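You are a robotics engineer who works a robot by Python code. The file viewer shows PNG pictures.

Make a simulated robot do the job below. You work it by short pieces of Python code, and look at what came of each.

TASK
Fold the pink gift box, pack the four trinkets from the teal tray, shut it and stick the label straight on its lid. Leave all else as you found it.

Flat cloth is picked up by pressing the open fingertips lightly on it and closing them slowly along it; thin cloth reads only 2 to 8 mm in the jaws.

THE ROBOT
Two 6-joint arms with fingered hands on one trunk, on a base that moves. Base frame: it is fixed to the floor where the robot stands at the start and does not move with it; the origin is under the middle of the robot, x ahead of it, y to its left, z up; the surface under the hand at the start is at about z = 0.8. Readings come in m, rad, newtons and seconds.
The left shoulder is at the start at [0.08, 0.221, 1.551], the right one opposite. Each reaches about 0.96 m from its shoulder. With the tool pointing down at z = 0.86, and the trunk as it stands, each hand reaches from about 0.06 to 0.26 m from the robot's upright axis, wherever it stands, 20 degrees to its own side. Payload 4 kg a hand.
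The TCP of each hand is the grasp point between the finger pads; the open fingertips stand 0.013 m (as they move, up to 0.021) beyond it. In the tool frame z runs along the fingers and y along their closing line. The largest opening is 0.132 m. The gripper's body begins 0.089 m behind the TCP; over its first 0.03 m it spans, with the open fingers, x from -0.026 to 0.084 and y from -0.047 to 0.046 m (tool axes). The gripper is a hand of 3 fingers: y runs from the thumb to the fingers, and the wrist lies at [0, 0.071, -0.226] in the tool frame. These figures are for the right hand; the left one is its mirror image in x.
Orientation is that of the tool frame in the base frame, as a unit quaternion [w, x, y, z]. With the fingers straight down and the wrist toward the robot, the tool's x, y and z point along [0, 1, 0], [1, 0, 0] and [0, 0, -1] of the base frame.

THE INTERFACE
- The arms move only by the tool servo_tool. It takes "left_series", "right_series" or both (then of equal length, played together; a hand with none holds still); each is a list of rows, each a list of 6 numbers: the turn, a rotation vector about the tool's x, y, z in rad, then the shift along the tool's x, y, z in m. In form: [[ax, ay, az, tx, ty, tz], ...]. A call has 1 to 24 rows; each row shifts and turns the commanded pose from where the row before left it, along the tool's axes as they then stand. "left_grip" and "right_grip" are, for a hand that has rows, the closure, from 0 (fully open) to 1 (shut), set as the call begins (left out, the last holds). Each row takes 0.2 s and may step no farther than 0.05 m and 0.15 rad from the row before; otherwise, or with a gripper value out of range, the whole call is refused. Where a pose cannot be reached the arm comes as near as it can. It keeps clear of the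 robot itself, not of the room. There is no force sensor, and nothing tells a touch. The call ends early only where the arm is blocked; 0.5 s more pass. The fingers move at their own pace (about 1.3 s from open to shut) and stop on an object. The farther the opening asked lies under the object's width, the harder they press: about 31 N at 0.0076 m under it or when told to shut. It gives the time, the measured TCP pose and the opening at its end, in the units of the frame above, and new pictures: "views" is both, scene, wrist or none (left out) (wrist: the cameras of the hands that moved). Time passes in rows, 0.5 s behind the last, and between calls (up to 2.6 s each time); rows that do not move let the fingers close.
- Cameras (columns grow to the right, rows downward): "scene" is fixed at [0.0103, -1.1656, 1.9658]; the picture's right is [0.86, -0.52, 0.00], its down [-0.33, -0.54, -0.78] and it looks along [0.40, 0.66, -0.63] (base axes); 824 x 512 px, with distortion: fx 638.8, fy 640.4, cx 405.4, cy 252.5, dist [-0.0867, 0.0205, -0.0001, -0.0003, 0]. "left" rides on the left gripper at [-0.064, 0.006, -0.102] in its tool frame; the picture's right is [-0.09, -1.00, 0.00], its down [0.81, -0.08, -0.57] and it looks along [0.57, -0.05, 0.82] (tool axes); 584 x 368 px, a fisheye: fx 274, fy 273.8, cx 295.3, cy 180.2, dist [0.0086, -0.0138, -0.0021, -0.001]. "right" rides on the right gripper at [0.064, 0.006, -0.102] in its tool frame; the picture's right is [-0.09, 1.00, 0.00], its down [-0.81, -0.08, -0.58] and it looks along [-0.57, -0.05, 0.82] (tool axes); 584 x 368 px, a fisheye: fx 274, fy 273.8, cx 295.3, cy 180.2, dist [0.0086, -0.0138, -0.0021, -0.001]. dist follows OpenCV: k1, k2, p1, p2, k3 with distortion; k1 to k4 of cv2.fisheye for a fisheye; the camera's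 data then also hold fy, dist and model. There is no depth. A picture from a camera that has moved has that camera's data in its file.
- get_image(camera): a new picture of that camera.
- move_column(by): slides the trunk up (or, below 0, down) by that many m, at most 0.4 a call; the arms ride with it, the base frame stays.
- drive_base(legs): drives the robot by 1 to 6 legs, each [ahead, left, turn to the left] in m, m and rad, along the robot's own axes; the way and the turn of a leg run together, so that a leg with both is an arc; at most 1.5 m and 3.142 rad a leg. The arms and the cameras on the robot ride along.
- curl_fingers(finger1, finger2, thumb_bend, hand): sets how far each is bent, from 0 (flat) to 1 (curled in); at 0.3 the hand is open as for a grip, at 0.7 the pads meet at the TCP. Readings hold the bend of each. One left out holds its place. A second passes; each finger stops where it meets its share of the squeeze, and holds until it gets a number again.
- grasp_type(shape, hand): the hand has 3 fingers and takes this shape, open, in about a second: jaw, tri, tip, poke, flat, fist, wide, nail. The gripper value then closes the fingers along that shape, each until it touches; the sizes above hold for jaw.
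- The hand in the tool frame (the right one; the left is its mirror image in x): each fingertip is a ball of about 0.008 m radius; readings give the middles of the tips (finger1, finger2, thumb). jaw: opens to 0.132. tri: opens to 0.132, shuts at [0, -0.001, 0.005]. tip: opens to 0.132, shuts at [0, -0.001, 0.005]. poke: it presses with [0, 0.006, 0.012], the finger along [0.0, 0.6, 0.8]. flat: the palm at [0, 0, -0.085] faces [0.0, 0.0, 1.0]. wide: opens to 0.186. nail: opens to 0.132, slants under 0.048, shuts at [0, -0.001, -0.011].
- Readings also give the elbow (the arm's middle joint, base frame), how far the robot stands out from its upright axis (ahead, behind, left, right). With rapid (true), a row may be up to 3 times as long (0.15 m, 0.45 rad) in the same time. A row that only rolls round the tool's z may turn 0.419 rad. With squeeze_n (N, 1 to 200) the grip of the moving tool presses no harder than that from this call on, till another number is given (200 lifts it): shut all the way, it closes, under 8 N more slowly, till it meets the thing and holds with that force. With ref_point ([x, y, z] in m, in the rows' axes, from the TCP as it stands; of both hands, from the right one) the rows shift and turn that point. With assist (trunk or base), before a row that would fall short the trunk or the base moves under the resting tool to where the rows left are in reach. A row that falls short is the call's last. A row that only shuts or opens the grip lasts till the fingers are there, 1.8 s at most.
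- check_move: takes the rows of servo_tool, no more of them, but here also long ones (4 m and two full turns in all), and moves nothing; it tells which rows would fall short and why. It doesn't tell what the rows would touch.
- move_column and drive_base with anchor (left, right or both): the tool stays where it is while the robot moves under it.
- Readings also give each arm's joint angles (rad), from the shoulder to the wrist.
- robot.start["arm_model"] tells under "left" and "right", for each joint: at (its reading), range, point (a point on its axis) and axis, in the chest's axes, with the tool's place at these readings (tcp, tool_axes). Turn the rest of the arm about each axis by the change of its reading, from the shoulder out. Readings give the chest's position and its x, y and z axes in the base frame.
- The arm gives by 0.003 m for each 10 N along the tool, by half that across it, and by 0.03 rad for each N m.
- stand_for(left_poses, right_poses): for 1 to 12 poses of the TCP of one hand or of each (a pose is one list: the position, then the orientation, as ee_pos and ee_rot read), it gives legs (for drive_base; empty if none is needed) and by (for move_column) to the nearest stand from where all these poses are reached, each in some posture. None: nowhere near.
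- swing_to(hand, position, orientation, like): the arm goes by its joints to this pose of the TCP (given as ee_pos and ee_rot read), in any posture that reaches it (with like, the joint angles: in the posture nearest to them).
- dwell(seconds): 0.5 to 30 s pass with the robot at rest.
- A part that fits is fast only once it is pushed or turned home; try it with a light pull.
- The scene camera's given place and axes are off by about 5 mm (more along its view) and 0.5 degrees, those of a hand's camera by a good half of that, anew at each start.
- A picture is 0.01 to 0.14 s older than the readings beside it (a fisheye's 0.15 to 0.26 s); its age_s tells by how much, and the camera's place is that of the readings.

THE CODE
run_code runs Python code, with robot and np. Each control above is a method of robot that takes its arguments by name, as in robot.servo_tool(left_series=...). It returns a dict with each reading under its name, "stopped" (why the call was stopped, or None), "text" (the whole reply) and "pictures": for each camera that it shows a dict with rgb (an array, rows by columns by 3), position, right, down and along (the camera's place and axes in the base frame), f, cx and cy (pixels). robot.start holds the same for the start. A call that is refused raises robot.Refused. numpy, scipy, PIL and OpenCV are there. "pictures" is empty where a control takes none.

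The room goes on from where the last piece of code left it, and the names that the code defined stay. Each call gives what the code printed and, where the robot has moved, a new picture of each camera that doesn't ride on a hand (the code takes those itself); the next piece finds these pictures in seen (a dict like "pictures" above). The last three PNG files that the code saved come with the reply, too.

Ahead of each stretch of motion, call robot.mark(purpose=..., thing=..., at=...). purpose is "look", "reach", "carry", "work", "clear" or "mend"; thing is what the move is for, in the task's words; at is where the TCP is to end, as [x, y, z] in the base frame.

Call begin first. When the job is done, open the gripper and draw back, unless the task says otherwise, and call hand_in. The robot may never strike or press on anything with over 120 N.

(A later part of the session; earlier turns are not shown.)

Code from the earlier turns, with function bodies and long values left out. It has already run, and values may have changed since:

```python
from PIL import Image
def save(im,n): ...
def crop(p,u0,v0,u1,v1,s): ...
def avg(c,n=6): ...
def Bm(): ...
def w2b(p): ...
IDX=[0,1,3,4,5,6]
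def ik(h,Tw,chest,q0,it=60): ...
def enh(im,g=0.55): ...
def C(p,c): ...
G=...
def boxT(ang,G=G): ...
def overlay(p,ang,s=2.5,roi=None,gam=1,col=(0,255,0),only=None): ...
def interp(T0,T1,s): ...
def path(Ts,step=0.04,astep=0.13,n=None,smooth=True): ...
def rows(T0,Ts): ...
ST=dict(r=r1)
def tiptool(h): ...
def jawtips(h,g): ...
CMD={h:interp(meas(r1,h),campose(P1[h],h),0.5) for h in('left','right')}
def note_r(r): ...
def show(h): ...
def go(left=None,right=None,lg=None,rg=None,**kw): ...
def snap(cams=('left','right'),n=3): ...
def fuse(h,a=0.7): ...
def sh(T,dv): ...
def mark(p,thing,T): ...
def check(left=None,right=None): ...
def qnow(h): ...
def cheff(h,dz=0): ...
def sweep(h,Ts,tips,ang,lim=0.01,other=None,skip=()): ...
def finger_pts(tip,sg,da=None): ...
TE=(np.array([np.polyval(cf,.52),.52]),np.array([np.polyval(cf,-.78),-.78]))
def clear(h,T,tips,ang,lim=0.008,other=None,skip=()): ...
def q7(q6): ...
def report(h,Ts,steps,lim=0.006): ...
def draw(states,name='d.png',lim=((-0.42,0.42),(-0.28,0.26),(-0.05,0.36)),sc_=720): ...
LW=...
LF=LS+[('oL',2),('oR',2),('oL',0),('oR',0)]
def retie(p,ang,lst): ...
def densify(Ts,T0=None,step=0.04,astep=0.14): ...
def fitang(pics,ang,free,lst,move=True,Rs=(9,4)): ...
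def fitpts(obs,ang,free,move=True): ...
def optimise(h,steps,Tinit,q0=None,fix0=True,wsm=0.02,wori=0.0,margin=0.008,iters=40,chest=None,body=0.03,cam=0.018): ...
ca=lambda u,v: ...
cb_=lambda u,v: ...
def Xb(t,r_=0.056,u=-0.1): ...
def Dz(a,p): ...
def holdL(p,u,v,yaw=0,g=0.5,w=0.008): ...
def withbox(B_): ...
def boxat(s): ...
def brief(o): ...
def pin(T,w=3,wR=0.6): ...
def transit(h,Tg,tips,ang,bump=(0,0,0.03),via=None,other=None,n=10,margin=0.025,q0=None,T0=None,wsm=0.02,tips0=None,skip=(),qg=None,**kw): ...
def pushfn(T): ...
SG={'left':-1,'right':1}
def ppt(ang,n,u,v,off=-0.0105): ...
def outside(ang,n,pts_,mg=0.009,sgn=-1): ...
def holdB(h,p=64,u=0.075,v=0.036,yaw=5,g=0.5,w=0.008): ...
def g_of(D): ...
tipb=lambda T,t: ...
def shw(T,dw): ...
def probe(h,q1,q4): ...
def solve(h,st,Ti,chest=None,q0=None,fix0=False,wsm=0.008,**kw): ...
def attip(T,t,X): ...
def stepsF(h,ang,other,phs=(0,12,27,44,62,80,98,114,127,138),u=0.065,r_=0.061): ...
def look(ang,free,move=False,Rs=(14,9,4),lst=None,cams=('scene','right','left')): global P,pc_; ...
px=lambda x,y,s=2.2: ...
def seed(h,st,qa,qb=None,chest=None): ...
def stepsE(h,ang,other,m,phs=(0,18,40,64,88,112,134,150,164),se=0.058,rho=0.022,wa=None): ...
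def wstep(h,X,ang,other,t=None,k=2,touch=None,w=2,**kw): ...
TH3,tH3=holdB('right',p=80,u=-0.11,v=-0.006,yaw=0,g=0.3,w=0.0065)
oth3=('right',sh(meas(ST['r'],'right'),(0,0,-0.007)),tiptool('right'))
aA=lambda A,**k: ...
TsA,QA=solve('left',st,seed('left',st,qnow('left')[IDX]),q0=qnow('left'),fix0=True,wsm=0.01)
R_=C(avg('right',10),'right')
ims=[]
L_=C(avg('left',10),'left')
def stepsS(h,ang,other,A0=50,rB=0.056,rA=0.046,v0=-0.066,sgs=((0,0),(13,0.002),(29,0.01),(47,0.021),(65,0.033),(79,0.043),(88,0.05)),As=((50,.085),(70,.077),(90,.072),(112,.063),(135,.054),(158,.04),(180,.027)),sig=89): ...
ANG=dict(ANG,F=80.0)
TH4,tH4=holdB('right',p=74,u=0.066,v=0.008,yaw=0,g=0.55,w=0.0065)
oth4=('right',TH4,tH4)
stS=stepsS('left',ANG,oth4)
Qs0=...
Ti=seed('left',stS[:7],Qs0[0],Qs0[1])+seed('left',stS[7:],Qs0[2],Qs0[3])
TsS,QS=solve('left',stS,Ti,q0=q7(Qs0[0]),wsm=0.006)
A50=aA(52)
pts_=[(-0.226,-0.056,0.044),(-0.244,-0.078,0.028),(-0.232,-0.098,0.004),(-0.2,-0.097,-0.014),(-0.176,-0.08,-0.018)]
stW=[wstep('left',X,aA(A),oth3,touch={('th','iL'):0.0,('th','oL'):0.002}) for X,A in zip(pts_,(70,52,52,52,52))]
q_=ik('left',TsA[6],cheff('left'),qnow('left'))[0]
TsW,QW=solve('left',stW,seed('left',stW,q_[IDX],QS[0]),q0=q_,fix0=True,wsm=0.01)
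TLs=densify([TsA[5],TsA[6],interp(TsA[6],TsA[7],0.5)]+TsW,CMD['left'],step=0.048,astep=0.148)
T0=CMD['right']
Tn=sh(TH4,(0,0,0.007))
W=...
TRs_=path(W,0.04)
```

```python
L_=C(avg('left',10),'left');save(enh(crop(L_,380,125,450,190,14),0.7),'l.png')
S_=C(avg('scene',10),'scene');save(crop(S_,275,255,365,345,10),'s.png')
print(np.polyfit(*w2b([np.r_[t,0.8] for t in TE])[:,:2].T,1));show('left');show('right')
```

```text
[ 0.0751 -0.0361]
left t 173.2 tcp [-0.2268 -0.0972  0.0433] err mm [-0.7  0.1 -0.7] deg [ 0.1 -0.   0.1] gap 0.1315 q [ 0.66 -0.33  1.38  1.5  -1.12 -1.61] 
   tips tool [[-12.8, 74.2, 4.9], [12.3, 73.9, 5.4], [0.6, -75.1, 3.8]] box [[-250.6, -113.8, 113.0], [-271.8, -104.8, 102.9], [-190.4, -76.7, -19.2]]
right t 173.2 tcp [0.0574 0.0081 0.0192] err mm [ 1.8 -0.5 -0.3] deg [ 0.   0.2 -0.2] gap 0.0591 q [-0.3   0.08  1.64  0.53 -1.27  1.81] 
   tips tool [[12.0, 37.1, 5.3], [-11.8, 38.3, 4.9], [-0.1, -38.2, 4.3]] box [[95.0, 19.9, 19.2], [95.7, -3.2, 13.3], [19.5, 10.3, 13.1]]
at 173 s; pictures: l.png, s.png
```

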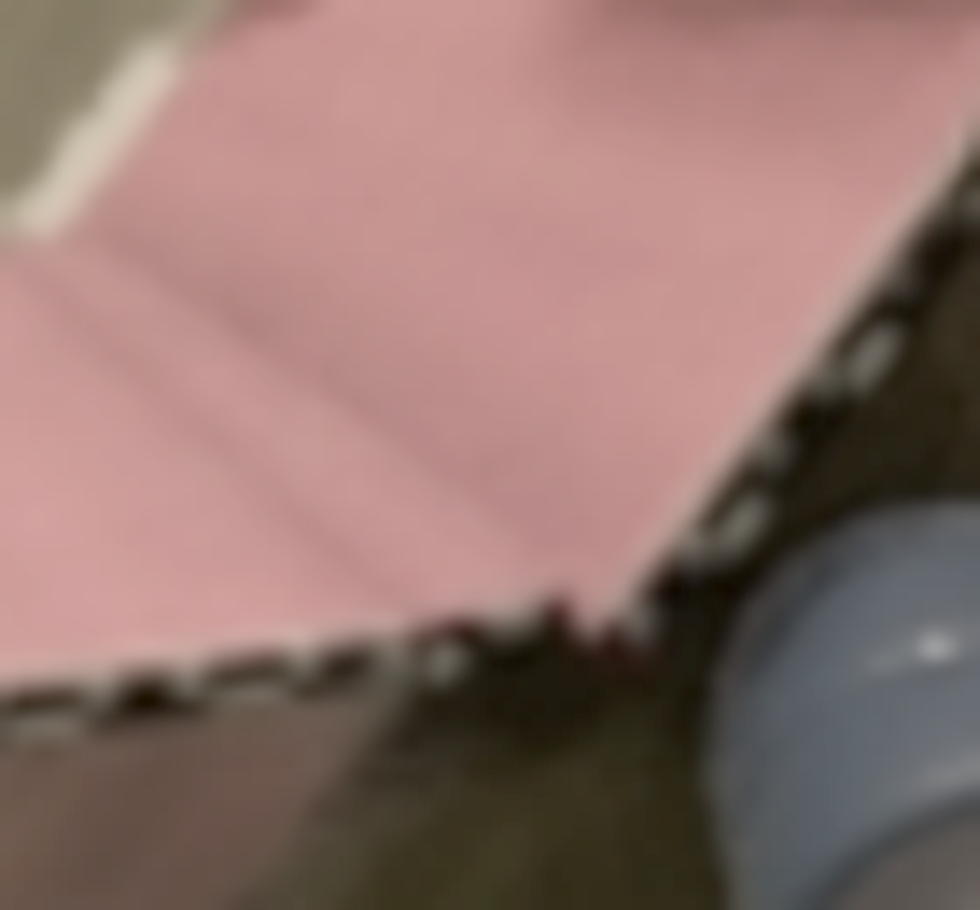

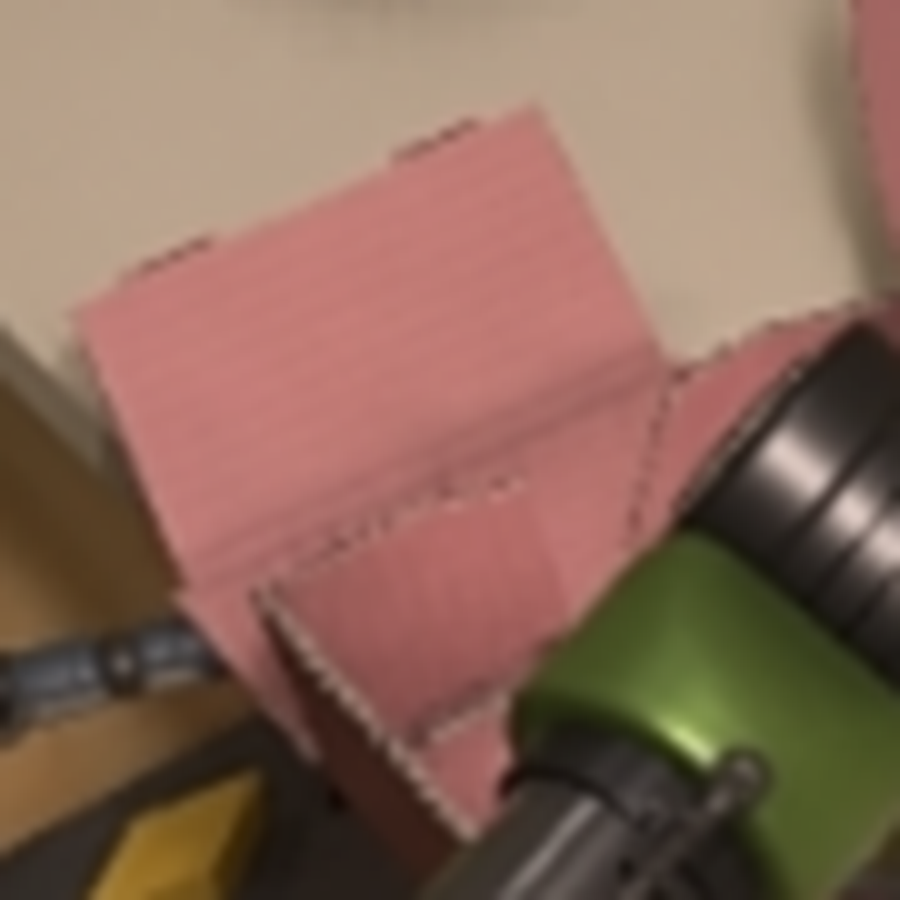

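```python
ANG=dict(B=69.6,F=78.5,eFL=91.0,eBL=91.0)
def chain(A): a1=min(A-4,max(100,A/2+10)) if A<180 else 90; return a1,A-a1
def stepsS(h,ang,other,lift,roll,A0=44,rB=0.056,rA=0.046):
    s=SG[h];k=h[0].upper();st=[];o,sn,i_='o'+k,'s'+k,'i'+k
    fp=lambda t:np.array(finger_pts(t[2],-1))
    for sg,vv,D in lift:
        t=jawtips(h,g_of(D));a=dict(ang);a[o]=sg;a[sn],a[i_]=chain(A0);X=ppt(a,o,s*(G['a']+rB),vv)
        st.append(dict(tips=t,ang=a,other=other,D=D,goals=[(t[2],X,np.array([2,2 if sg<20 else 0.5,2]))],fn=outside(a,o,fp(t)[1:3],0.0105),touch={('','i'):0.012,('th_tip',o):-0.001,('th_2',o):-0.001,('th_1',o):0.002,('th',i_):0.004,('th_tip','e'):0,('th_2','e'):0},tabletip=0.003))
    for A,D,sig in roll:
        t=jawtips(h,g_of(D));a=dict(ang);a[o]=sig;a[sn],a[i_]=chain(A);vv=np.interp(A,[50,120],[-0.012,-0.002])
        XB=ppt(a,o,s*(G['a']+np.interp(A,[50,150],[0.054,0.044])),vv);Tn=boxT(a)[1][i_]
        def fn(T,Tn=Tn,t=t,s=s,A=A):
            loc=(t[:2]@T[:3,:3].T+T[:3,3]-Tn[:3,3])@Tn[:3,:3]
            return np.r_[(loc[:,2].max()+0.0105)*2,(loc[0,2]-loc[1,2])*(0.1+(A>130)*0.6),(loc[:,0].mean()*s-G['s2']-rA)*0.1,np.maximum(0,np.abs(loc[:,1])-0.035),np.maximum(0,loc[:,0]*s-G['s2']-0.06)]
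        st.append(dict(tips=t,ang=a,other=other,D=D,A=A,goals=[(t[2],XB,np.array([2,0.2,0.3]))],fn=fn,touch={('th_tip',o):-0.001,('th_2',o):-0.001,('th_1',o):0.002,('th',i_):0.002,('f1_tip',i_):-0.001,('f2_tip',i_):-0.001,('f1_2',i_):-0.001,('f2_2',i_):-0.001,('f',o):0,('f1_tip','e'):0,('f2_tip','e'):0,('f1_2','e'):0,('f2_2','e'):0,('th_tip','e'):0,('th_2','e'):0}))
    return st
TH4,tH4=holdB('right',p=74,u=0.066,v=0.006,yaw=0,g=0.55,w=0.0065);oth4=('right',TH4,tH4)
lift=[(0,-0.064,.149),(12,-0.062,.149),(27,-0.055,.149),(43,-0.045,.149),(57,-0.036,.149),(68,-0.029,.149),(74,-0.024,.113),(80,-0.019,.08)]
roll=[(46,.08,85),(66,.08,87),(85,.08,88),(100,.066,88),(115,.066,88),(135,.052,88),(158,.04,89),(180,.027,90)]
stS=stepsS('left',ANG,oth4,lift,roll)
Ti=seed('left',stS[:8],QS[0],QS[7])+seed('left',stS[8:],QS[7],QS[13])
TsS,QS2=solve('left',stS,Ti,q0=qnow('left'),fix0=True,wsm=0.006);print(QS2.round(2))
for T,s_ in zip(TsS,stS): print(s_.get('A'),(w2b(s_['tips']@T[:3,:3].T+T[:3,3])*1000).round(0).tolist())
```

```text
cost 0.00001 goal err 0.0018 q end [-0.39  0.17  1.61 -0.77 -1.81 -1.34] margin 0.18 max turn 0.30
    oL:th_2=2@0 table:th_tip=5@1 iL:f1_tip=2@8 eFL:f1_tip=4@15 eBL:f2_tip=5@15
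[[ 0.6  -0.31  1.43  1.41 -1.14 -1.56]
 [ 0.6  -0.31  1.51  1.31 -1.16 -1.49]
 [ 0.57 -0.3   1.6   1.2  -1.2  -1.42]
 [ 0.53 -0.28  1.68  1.1  -1.25 -1.34]
 [ 0.47 -0.24  1.74  0.99 -1.31 -1.27]
 [ 0.41 -0.19  1.78  0.88 -1.38 -1.21]
 [ 0.34 -0.14  1.78  0.73 -1.45 -1.15]
 [ 0.27 -0.08  1.78  0.58 -1.54 -1.11]
 [ 0.17 -0.    1.79  0.38 -1.65 -1.15]
 [ 0.04  0.06  1.8   0.14 -1.74 -1.22]
 [-0.08  0.11  1.78 -0.09 -1.79 -1.28]
 [-0.15  0.13  1.76 -0.24 -1.82 -1.3 ]
 [-0.23  0.15  1.72 -0.39 -1.82 -1.3 ]
 [-0.27  0.16  1.69 -0.5  -1.83 -1.29]
 [-0.33  0.16  1.65 -0.64 -1.82 -1.32]
 [-0.39  0.17  1.61 -0.77 -1.81 -1.34]]
None [[-230.0, -92.0, 125.0], [-250.0, -82.0, 117.0], [-174.0, -64.0, -11.0]]
None [[-225.0, -85.0, 141.0], [-245.0, -74.0, 133.0], [-175.0, -62.0, 1.0]]
None [[-214.0, -72.0, 159.0], [-234.0, -60.0, 152.0], [-173.0, -55.0, 16.0]]
None [[-197.0, -55.0, 176.0], [-216.0, -42.0, 171.0], [-166.0, -45.0, 31.0]]
None [[-177.0, -39.0, 189.0], [-196.0, -24.0, 185.0], [-157.0, -36.0, 41.0]]
None [[-157.0, -23.0, 197.0], [-174.0, -7.0, 194.0], [-149.0, -29.0, 48.0]]
None [[-135.0, -11.0, 164.0], [-152.0, 6.0, 160.0], [-144.0, -24.0, 51.0]]
None [[-118.0, -6.0, 131.0], [-133.0, 12.0, 128.0], [-138.0, -19.0, 53.0]]
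46 [[-96.0, -0.0, 124.0], [-110.0, 20.0, 124.0], [-133.0, -12.0, 53.0]]
66 [[-76.0, -3.0, 111.0], [-86.0, 19.0, 113.0], [-131.0, -10.0, 52.0]]
85 [[-63.0, -6.0, 94.0], [-70.0, 17.0, 96.0], [-130.0, -7.0, 48.0]]
100 [[-70.0, -7.0, 79.0], [-75.0, 16.0, 82.0], [-130.0, -5.0, 50.0]]
115 [[-66.0, -7.0, 66.0], [-70.0, 16.0, 70.0], [-130.0, -3.0, 46.0]]
135 [[-78.0, -8.0, 55.0], [-82.0, 16.0, 59.0], [-130.0, -2.0, 46.0]]
158 [[-88.0, -11.0, 45.0], [-90.0, 12.0, 49.0], [-129.0, -2.0, 44.0]]
180 [[-101.0, -14.0, 39.0], [-101.0, 10.0, 43.0], [-128.0, -2.0, 43.0]]
at 173 s; pictures: none, as the robot has not moved
```

```python
import inspect
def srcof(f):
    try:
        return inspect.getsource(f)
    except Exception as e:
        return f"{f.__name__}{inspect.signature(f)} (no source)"
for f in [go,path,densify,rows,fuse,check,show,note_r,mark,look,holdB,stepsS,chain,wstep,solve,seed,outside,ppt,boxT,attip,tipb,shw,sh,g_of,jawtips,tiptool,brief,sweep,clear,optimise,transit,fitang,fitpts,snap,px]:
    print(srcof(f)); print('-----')
```

```text
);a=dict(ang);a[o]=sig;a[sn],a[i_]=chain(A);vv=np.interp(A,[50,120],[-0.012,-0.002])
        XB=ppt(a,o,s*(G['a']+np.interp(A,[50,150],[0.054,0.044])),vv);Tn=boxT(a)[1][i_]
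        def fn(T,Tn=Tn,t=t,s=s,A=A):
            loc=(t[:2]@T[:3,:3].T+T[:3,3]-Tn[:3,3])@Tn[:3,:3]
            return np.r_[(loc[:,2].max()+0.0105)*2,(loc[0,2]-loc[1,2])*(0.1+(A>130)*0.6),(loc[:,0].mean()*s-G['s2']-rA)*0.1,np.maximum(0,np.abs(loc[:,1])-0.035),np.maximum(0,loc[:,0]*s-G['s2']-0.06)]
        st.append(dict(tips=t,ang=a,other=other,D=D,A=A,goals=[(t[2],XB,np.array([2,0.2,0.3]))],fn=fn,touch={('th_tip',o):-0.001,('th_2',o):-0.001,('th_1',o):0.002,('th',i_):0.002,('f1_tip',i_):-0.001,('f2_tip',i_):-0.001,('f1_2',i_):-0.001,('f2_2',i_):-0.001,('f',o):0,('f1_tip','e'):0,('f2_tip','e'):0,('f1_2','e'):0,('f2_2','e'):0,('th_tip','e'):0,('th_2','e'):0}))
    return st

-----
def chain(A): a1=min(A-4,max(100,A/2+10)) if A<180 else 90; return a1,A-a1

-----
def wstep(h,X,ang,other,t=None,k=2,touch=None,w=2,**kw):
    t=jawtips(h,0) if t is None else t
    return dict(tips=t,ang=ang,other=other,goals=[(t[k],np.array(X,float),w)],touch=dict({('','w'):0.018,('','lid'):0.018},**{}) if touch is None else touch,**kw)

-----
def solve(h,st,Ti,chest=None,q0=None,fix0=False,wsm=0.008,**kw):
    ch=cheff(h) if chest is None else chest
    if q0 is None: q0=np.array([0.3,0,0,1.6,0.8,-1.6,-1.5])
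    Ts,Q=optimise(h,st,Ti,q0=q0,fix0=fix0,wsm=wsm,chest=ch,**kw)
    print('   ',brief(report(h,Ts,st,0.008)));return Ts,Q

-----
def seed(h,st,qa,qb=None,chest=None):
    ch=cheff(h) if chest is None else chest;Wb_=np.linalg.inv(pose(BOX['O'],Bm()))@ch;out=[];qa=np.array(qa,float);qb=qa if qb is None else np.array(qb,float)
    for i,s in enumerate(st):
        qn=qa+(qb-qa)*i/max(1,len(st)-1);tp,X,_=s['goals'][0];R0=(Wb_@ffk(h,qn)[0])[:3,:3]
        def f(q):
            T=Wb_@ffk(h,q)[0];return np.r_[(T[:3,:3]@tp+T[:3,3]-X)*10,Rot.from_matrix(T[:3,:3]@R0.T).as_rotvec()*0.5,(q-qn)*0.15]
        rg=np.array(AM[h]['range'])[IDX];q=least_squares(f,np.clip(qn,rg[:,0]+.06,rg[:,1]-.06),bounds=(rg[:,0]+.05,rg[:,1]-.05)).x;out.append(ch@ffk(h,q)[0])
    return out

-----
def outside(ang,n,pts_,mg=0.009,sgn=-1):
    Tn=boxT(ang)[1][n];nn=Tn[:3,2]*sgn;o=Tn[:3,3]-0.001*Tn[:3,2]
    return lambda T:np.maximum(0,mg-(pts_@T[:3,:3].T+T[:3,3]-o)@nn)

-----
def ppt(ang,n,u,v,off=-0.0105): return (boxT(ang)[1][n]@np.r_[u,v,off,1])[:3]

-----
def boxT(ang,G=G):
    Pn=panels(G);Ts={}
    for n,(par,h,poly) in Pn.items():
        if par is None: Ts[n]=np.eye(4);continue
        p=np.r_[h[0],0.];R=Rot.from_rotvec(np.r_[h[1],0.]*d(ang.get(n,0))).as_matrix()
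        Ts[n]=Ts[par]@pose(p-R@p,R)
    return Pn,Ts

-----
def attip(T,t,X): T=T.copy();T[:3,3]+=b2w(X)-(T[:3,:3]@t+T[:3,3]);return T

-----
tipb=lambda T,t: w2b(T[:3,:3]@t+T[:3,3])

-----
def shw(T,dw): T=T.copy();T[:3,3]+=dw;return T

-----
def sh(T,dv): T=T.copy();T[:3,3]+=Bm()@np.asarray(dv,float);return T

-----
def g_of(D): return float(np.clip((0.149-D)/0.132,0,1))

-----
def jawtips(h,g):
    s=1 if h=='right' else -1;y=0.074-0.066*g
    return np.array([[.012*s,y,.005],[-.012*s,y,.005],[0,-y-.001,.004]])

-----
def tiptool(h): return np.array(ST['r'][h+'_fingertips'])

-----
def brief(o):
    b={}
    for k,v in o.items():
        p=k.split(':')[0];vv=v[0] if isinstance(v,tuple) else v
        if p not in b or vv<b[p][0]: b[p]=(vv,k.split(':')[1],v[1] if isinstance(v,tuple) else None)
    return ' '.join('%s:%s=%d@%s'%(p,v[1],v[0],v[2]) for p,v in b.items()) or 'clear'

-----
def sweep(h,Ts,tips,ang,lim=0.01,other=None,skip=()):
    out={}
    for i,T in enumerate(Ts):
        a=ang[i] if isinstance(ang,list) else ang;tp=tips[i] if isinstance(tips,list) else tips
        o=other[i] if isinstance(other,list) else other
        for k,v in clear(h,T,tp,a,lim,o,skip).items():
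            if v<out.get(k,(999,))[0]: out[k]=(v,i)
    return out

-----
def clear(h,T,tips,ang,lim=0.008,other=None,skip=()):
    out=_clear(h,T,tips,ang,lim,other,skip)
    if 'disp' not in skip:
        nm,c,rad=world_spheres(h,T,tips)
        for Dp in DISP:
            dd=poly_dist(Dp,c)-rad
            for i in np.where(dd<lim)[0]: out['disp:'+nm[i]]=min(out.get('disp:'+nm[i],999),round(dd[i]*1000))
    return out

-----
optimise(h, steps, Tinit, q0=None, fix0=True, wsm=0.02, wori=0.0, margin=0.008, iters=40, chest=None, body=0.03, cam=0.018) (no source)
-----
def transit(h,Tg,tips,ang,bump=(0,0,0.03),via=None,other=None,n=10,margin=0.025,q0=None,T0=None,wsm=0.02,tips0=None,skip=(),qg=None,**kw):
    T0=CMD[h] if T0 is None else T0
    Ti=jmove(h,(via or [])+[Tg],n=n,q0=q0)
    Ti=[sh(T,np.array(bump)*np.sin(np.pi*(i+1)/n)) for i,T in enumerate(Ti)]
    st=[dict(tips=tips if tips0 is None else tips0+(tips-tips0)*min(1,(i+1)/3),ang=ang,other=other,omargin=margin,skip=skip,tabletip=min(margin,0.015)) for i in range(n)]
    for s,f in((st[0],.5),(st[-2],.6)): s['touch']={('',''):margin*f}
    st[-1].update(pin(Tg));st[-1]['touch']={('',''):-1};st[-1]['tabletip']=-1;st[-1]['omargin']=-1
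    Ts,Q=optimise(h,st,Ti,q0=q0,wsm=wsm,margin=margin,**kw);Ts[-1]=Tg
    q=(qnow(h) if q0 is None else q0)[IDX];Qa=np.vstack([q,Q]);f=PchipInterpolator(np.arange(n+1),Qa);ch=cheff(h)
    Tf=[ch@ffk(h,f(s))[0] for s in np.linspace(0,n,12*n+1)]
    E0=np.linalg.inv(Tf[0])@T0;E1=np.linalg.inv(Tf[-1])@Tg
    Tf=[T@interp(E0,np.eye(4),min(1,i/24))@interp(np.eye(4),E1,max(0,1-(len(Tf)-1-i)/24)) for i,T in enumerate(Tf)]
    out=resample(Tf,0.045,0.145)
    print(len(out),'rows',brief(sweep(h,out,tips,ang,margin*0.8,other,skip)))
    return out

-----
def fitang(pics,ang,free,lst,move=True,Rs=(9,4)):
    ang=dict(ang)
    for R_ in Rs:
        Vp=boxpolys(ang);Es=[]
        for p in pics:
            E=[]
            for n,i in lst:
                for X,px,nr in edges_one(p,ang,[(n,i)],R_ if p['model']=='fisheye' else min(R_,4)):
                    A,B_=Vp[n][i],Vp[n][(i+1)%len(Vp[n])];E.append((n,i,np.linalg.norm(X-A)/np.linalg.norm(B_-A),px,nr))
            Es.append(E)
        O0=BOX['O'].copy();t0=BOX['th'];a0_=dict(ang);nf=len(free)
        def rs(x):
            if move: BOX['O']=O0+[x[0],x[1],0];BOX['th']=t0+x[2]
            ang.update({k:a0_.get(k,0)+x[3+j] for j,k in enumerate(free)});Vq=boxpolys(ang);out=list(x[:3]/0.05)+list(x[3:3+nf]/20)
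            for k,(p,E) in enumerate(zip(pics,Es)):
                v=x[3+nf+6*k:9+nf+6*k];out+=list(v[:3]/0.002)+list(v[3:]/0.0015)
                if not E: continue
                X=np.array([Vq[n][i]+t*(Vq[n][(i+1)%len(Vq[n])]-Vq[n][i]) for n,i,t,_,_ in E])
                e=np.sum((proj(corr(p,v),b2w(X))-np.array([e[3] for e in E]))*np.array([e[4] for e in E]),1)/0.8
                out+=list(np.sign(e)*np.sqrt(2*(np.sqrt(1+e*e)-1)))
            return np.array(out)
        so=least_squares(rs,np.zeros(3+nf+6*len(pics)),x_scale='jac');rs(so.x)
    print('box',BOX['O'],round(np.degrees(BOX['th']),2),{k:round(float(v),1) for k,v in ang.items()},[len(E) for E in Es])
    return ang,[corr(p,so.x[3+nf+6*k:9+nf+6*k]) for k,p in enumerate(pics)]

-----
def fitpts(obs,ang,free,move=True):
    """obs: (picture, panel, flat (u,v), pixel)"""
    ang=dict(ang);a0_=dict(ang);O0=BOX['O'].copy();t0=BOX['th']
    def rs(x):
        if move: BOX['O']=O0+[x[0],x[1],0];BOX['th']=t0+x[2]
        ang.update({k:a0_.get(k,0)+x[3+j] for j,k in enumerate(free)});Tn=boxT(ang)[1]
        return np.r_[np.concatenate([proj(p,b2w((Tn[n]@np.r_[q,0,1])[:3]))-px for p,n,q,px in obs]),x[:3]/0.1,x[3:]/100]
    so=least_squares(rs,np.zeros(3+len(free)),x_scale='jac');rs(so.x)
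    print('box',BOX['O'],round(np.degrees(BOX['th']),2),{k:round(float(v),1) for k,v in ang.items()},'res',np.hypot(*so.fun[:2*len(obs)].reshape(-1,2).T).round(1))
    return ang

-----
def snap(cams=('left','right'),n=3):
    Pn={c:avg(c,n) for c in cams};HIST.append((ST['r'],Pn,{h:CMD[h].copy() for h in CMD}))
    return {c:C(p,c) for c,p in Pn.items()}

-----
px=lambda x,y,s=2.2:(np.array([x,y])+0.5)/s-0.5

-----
at 173 s; pictures: none, as the robot has not moved
```

```python
P=snap(('left','right','scene'))
save(P['left']['rgb'],'l.png') if False else None
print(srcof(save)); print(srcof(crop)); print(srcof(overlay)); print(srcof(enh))
Image.fromarray(P['left']['rgb'].astype(np.uint8)).resize((1285,810),Image.LANCZOS).save('l.png')
Image.fromarray(P['right']['rgb'].astype(np.uint8)).resize((1285,810),Image.LANCZOS).save('r.png')
Image.fromarray(P['scene']['rgb'].astype(np.uint8)).resize((1648,1024),Image.LANCZOS).save('s.png')
print(ST['r']['text'])
```

```text
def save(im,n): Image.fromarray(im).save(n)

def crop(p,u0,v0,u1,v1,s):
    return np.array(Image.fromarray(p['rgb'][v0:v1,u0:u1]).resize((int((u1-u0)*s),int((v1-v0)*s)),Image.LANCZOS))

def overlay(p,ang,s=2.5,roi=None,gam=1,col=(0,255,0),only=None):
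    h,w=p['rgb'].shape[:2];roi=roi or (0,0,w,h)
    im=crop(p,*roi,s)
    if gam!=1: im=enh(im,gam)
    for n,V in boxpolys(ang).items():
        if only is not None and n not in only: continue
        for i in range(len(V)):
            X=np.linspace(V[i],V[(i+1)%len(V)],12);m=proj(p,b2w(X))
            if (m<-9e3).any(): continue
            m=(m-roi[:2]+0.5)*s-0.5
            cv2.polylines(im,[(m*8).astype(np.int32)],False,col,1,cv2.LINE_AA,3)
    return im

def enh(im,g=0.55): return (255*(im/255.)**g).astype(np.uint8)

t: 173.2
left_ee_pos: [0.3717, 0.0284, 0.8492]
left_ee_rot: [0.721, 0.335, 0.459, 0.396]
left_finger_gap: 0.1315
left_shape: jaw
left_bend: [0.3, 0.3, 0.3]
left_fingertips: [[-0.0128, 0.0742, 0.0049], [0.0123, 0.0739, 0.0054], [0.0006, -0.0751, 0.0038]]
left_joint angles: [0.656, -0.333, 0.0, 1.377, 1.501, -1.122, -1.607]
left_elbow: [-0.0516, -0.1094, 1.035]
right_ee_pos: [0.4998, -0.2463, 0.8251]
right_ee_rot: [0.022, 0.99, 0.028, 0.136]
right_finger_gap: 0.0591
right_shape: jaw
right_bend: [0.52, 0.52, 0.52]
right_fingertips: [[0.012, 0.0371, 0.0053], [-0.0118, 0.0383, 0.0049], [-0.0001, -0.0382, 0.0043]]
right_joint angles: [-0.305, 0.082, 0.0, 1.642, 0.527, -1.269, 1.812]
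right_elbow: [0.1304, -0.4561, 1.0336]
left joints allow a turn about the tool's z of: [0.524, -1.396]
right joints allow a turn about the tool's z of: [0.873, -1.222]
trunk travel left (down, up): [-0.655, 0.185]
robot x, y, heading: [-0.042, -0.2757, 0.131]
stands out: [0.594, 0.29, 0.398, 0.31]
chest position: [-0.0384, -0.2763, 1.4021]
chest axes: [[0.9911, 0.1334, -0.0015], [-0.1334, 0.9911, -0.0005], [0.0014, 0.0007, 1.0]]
at 173 s; pictures: l.png, r.png, s.png
```

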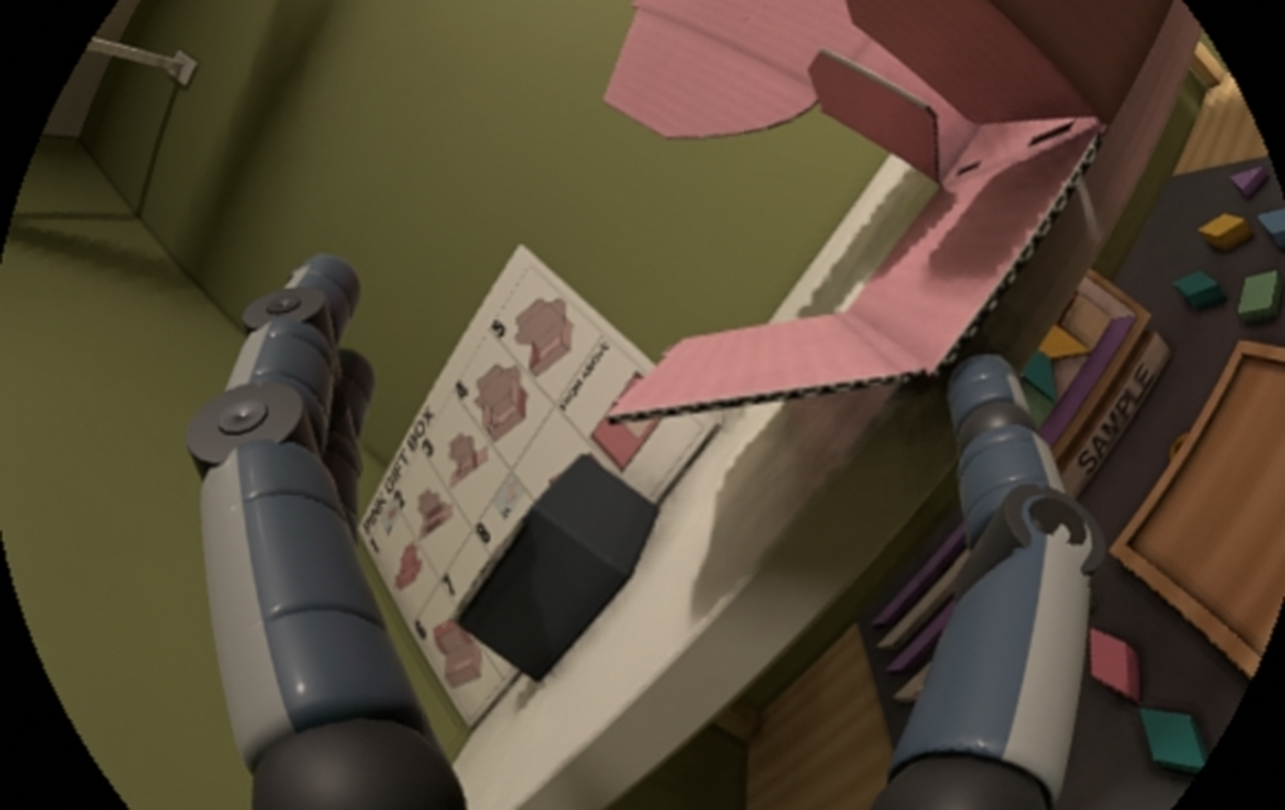

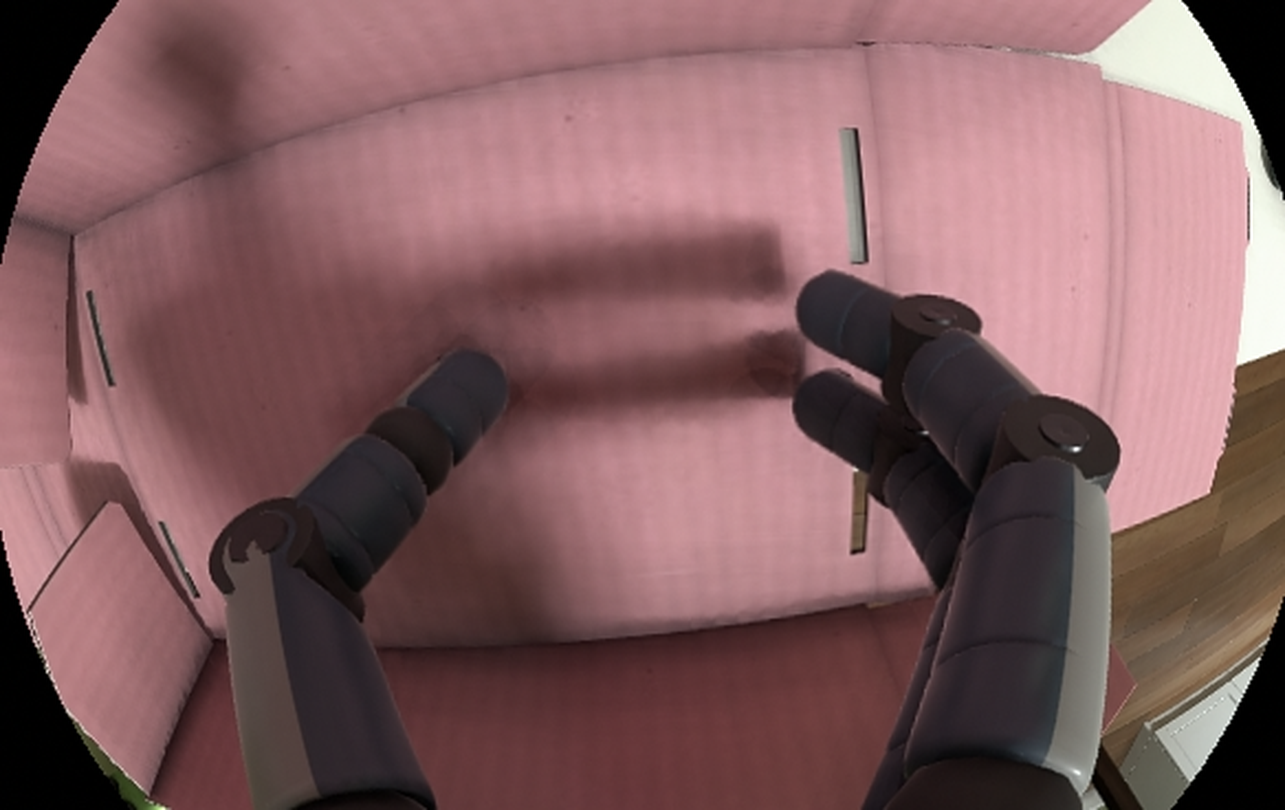

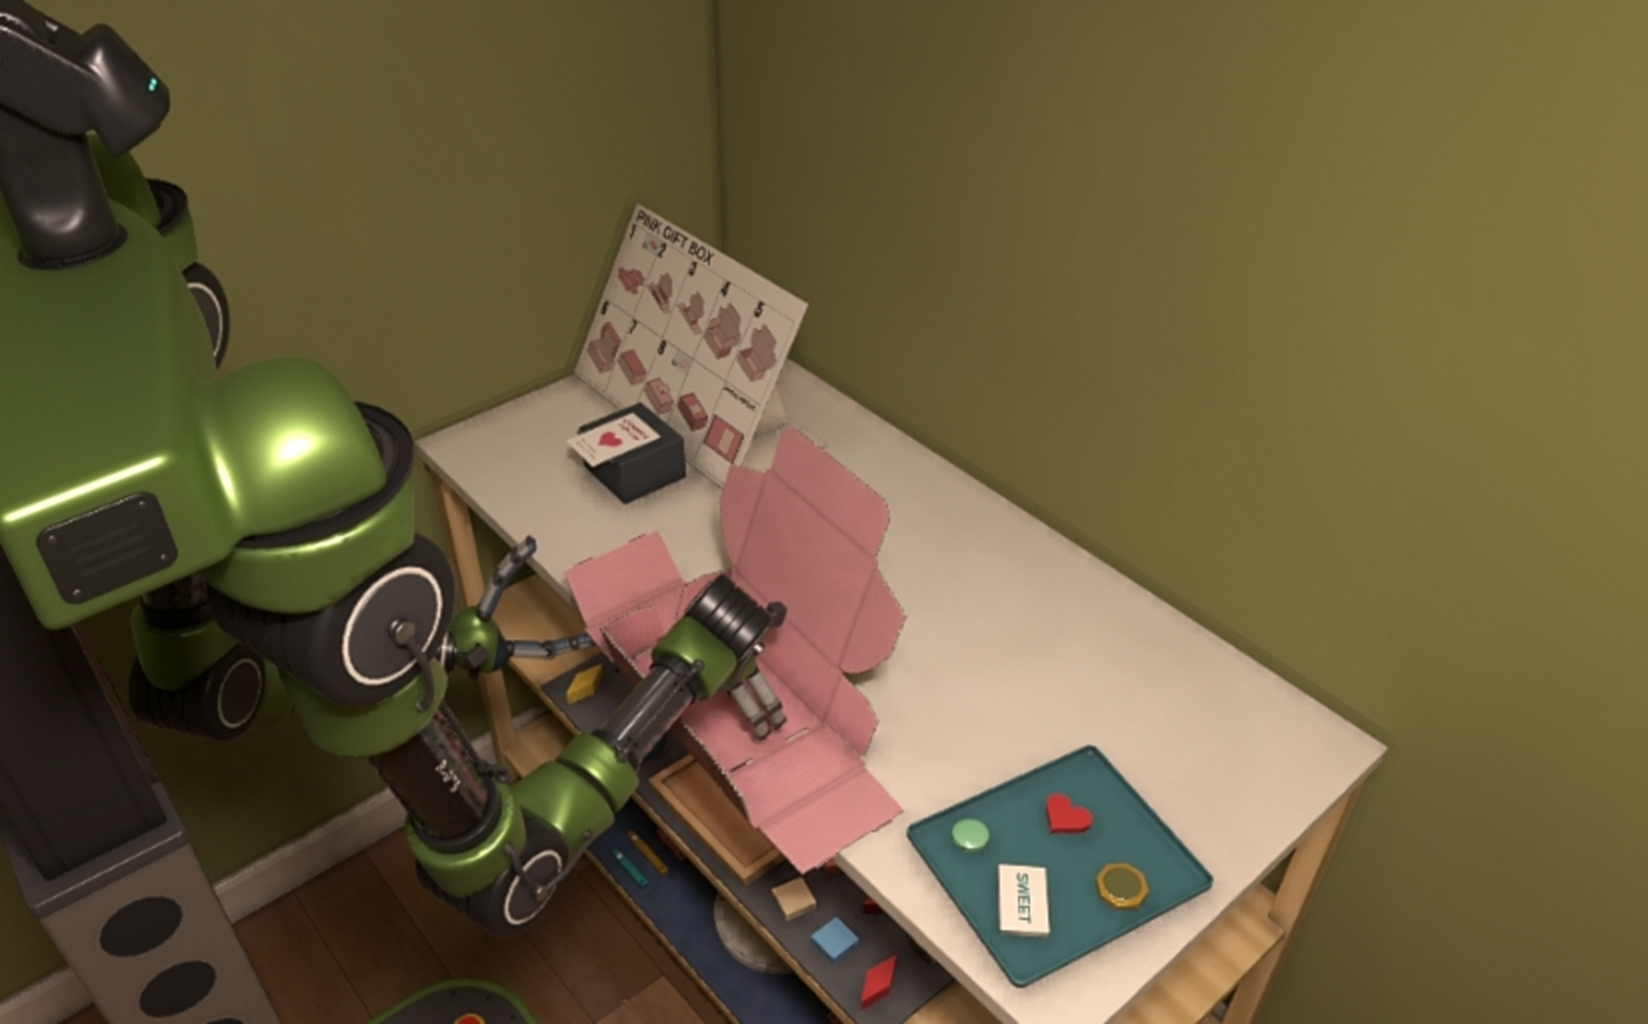

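```python
np.set_printoptions(precision=4,suppress=True,linewidth=160)
print(ANG); print(lift,roll)
for i,(T,s_) in enumerate(zip(TsS,stS)):
    tb=w2b(s_['tips']@T[:3,:3].T+T[:3,3])
    Rb=Bm().T@T[:3,:3]
    print(i,'oL',s_['ang']['oL'],'s,i',s_['ang']['sL'],s_['ang']['iL'],'D',s_['D'],'th',(tb[2]*1000).round(0),'f',(tb[0]*1000).round(0),(tb[1]*1000).round(0),'z',Rb[:,2].round(2),'y',Rb[:,1].round(2),'q',np.round(QS2[i],2))
print(brief(report('left',TsS,stS,0.008)))
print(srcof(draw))
show('left');show('right')
print(tipb(TH4,tH4[1]),tipb(TH4,tH4[2]),tipb(TH4,tH4[0]))
```

```text
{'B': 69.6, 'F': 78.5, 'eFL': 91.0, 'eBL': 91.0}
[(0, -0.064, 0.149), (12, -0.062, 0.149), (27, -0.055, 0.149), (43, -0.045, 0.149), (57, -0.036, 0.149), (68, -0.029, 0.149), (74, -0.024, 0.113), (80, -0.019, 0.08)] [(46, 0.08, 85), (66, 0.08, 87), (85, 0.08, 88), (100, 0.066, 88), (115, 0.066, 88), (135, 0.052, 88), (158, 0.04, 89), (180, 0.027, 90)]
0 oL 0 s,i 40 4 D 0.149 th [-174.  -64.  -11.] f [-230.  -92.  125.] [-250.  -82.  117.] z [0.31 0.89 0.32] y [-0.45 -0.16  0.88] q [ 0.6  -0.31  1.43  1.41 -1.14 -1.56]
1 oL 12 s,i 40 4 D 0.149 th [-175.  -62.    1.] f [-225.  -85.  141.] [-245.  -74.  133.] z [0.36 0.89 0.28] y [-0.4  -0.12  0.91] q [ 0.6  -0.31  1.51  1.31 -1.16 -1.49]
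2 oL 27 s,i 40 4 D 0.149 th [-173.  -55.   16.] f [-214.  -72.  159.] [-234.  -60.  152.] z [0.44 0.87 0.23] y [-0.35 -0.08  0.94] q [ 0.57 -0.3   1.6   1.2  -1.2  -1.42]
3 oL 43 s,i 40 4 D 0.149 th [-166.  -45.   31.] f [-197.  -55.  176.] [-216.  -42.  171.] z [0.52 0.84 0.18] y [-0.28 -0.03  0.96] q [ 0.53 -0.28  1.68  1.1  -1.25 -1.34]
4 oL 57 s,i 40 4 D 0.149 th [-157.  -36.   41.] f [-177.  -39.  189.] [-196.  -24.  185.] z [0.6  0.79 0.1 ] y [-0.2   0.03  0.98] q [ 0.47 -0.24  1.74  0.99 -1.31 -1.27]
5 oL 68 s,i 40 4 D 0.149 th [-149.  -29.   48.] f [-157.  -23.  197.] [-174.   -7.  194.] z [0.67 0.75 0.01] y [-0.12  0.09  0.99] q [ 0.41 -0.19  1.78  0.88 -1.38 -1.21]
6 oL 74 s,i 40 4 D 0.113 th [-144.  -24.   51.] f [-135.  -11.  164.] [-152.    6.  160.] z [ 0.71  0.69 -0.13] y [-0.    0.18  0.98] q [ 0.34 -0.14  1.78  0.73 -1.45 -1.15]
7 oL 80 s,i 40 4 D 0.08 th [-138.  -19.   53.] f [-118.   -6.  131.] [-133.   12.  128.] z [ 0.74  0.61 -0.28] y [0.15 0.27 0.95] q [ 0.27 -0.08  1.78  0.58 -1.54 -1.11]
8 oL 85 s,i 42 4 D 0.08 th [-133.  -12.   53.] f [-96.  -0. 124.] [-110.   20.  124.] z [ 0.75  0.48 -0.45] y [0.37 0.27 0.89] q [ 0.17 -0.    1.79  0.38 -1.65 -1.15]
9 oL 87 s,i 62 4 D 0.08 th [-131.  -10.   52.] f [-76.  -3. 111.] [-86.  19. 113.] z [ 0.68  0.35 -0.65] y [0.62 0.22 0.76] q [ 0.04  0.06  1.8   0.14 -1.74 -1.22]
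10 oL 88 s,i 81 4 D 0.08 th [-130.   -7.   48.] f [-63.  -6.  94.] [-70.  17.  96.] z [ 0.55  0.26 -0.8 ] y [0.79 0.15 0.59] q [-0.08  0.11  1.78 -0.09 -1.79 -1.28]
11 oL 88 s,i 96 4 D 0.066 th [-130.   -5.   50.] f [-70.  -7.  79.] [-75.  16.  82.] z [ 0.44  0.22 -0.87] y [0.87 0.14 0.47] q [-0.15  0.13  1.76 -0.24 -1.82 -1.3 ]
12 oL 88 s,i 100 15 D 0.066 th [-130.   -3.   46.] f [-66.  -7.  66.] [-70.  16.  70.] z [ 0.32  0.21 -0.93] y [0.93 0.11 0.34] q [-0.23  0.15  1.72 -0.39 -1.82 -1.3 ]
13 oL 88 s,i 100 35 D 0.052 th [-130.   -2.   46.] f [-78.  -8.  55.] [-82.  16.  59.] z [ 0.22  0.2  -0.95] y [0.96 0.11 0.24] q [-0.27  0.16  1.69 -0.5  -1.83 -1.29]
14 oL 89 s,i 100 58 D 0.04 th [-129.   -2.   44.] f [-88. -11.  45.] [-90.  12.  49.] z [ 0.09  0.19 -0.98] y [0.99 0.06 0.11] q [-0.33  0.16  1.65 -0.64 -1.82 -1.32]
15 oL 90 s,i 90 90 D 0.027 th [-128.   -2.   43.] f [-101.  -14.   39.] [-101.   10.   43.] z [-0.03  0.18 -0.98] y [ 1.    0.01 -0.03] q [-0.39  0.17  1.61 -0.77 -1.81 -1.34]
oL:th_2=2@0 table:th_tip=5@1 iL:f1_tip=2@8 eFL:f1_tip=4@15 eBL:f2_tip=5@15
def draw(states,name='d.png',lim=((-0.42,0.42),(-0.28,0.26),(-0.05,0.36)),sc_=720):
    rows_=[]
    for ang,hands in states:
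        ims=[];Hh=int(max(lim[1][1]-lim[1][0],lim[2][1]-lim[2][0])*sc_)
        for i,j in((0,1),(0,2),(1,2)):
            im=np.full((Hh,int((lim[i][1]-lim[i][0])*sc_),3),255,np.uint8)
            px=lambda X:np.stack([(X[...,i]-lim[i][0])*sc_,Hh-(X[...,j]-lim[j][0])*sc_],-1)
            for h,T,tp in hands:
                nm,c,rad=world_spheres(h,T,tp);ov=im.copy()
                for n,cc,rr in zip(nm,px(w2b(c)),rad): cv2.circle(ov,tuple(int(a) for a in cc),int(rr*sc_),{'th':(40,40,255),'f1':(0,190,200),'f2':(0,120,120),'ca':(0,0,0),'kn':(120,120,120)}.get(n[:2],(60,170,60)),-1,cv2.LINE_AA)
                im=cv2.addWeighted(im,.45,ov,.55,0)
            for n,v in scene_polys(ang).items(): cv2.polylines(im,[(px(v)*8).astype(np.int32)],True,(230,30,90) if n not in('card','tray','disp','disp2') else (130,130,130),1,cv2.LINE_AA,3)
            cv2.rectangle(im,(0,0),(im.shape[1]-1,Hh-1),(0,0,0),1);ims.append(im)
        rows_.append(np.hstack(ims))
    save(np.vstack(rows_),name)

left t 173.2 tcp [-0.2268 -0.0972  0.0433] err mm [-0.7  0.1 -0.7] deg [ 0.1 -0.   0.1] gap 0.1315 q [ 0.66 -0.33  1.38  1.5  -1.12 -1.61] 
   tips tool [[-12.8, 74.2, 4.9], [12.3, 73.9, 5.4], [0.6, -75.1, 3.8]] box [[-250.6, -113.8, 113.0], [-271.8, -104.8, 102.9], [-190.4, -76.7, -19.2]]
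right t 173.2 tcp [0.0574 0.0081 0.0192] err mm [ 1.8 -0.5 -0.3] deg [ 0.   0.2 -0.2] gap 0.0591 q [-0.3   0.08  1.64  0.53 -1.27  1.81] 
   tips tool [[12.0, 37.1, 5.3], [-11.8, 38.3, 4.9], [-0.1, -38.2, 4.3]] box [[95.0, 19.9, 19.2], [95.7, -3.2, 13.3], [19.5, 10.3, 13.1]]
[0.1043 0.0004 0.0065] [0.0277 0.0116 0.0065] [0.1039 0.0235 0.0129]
at 173 s; pictures: none, as the robot has not moved
```

```python
THp=shw(TH4,[0,0,-0.008])
La=[shw(interp(CMD['left'],TsS[0],0.55),[0,0,-0.003]),shw(TsS[0],[0,0,-0.005]),shw(TsS[0],[0,0,-0.002])]
Ra=[shw(TH4,[0,0,0.002]),shw(TH4,[0,0,-0.003]),THp]
Lb=densify(TsS[0:3],T0=La[-1],step=0.009,astep=0.1)
print(len(Lb))
check(left=La+densify(TsS,T0=La[-1],astep=0.148)[:21],right=Ra+[THp]*21)
```

```text
6
every row is in reach
left fingertips at the last pose, as now bent (base frame): [[0.482, -0.158, 0.873], [0.505, -0.153, 0.877], [0.465, -0.013, 0.839]]
right fingertips at the last pose, as now bent (base frame): [[0.52, -0.291, 0.81], [0.497, -0.294, 0.804], [0.502, -0.217, 0.804]]
at 173 s; pictures: scene
```

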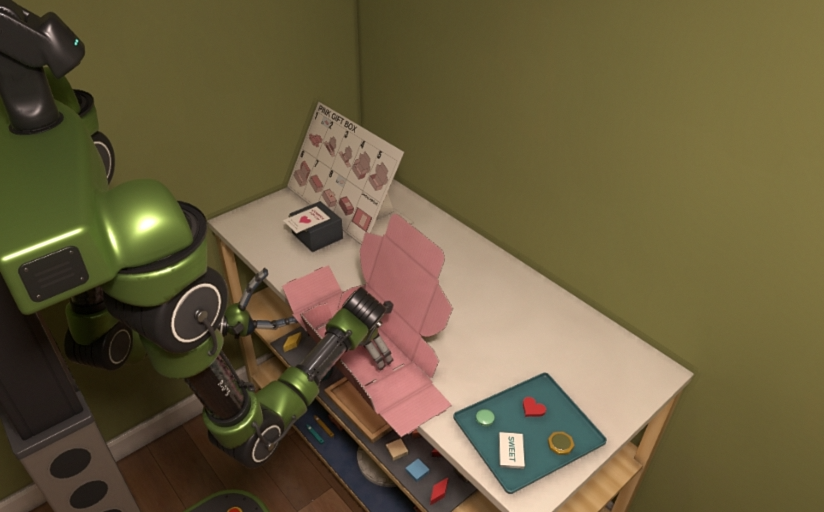

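```python
mark('work','left side wall of the pink gift box',TsS[2])
r=go(left=La+Lb,right=Ra+[THp]*len(Lb))
ANG.update(oL=27,sL=40,iL=4)
print(LW,LF)
LSL=[('oL',0),('iL',0),('iL',1),('iL',2),('oL',2)]
a_=look(ANG,['oL','sL','B','F'],move=True,lst=LW+LF+LSL)
```

```text
left t 175.8 tcp [-0.2009 -0.0665  0.086 ] err mm [-0.6 -2.1  0.7] deg [0.1 0.2 0.1] gap 0.1314 q [ 0.57 -0.3   1.6   1.2  -1.2  -1.42] 
   tips tool [[-12.8, 74.2, 4.9], [12.3, 73.9, 5.4], [0.6, -75.1, 3.8]] box [[-213.5, -74.5, 160.0], [-234.1, -61.8, 153.2], [-174.1, -56.9, 16.4]]
right t 175.8 tcp [0.0684 0.0119 0.0126] err mm [2.2 1.3 8.1] deg [ 0.3  0.8 -0.4] gap 0.0588 q [-0.27  0.08  1.62  0.56 -1.27  1.75] 
   tips tool [[12.0, 37.1, 5.3], [-11.7, 37.1, 5.0], [-0.1, -38.2, 4.3]] box [[105.6, 24.7, 12.3], [105.7, 1.8, 6.1], [30.4, 13.2, 6.9]]
[('tuck', 1), ('tuck', 4), ('tuck', 7), ('eBL', 2), ('eBL', 3), ('eBL', 4), ('wL', 2), ('wL', 3), ('wL', 4), ('wL', 5), ('wL', 6), ('eBR', 2), ('eBR', 3), ('eBR', 4), ('wR', 2), ('wR', 3), ('wR', 4), ('wR', 5), ('wR', 6)] [('F', 2), ('eFL', 2), ('eFL', 3), ('eFL', 4), ('iL', 0), ('iL', 1), ('iL', 2), ('eFR', 2), ('eFR', 3), ('eFR', 4), ('iR', 0), ('iR', 1), ('iR', 2), ('oL', 2), ('oR', 2), ('oL', 0), ('oR', 0)]
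box [ 0.4891 -0.1882  0.8059] 3.92 {'B': 70.0, 'F': 79.8, 'eFL': 91.0, 'eBL': 91.0, 'oL': 29.5, 'sL': 40.9, 'iL': 4.0} [223, 33, 131]
at 176 s; pictures: scene, o.png, l.png
```

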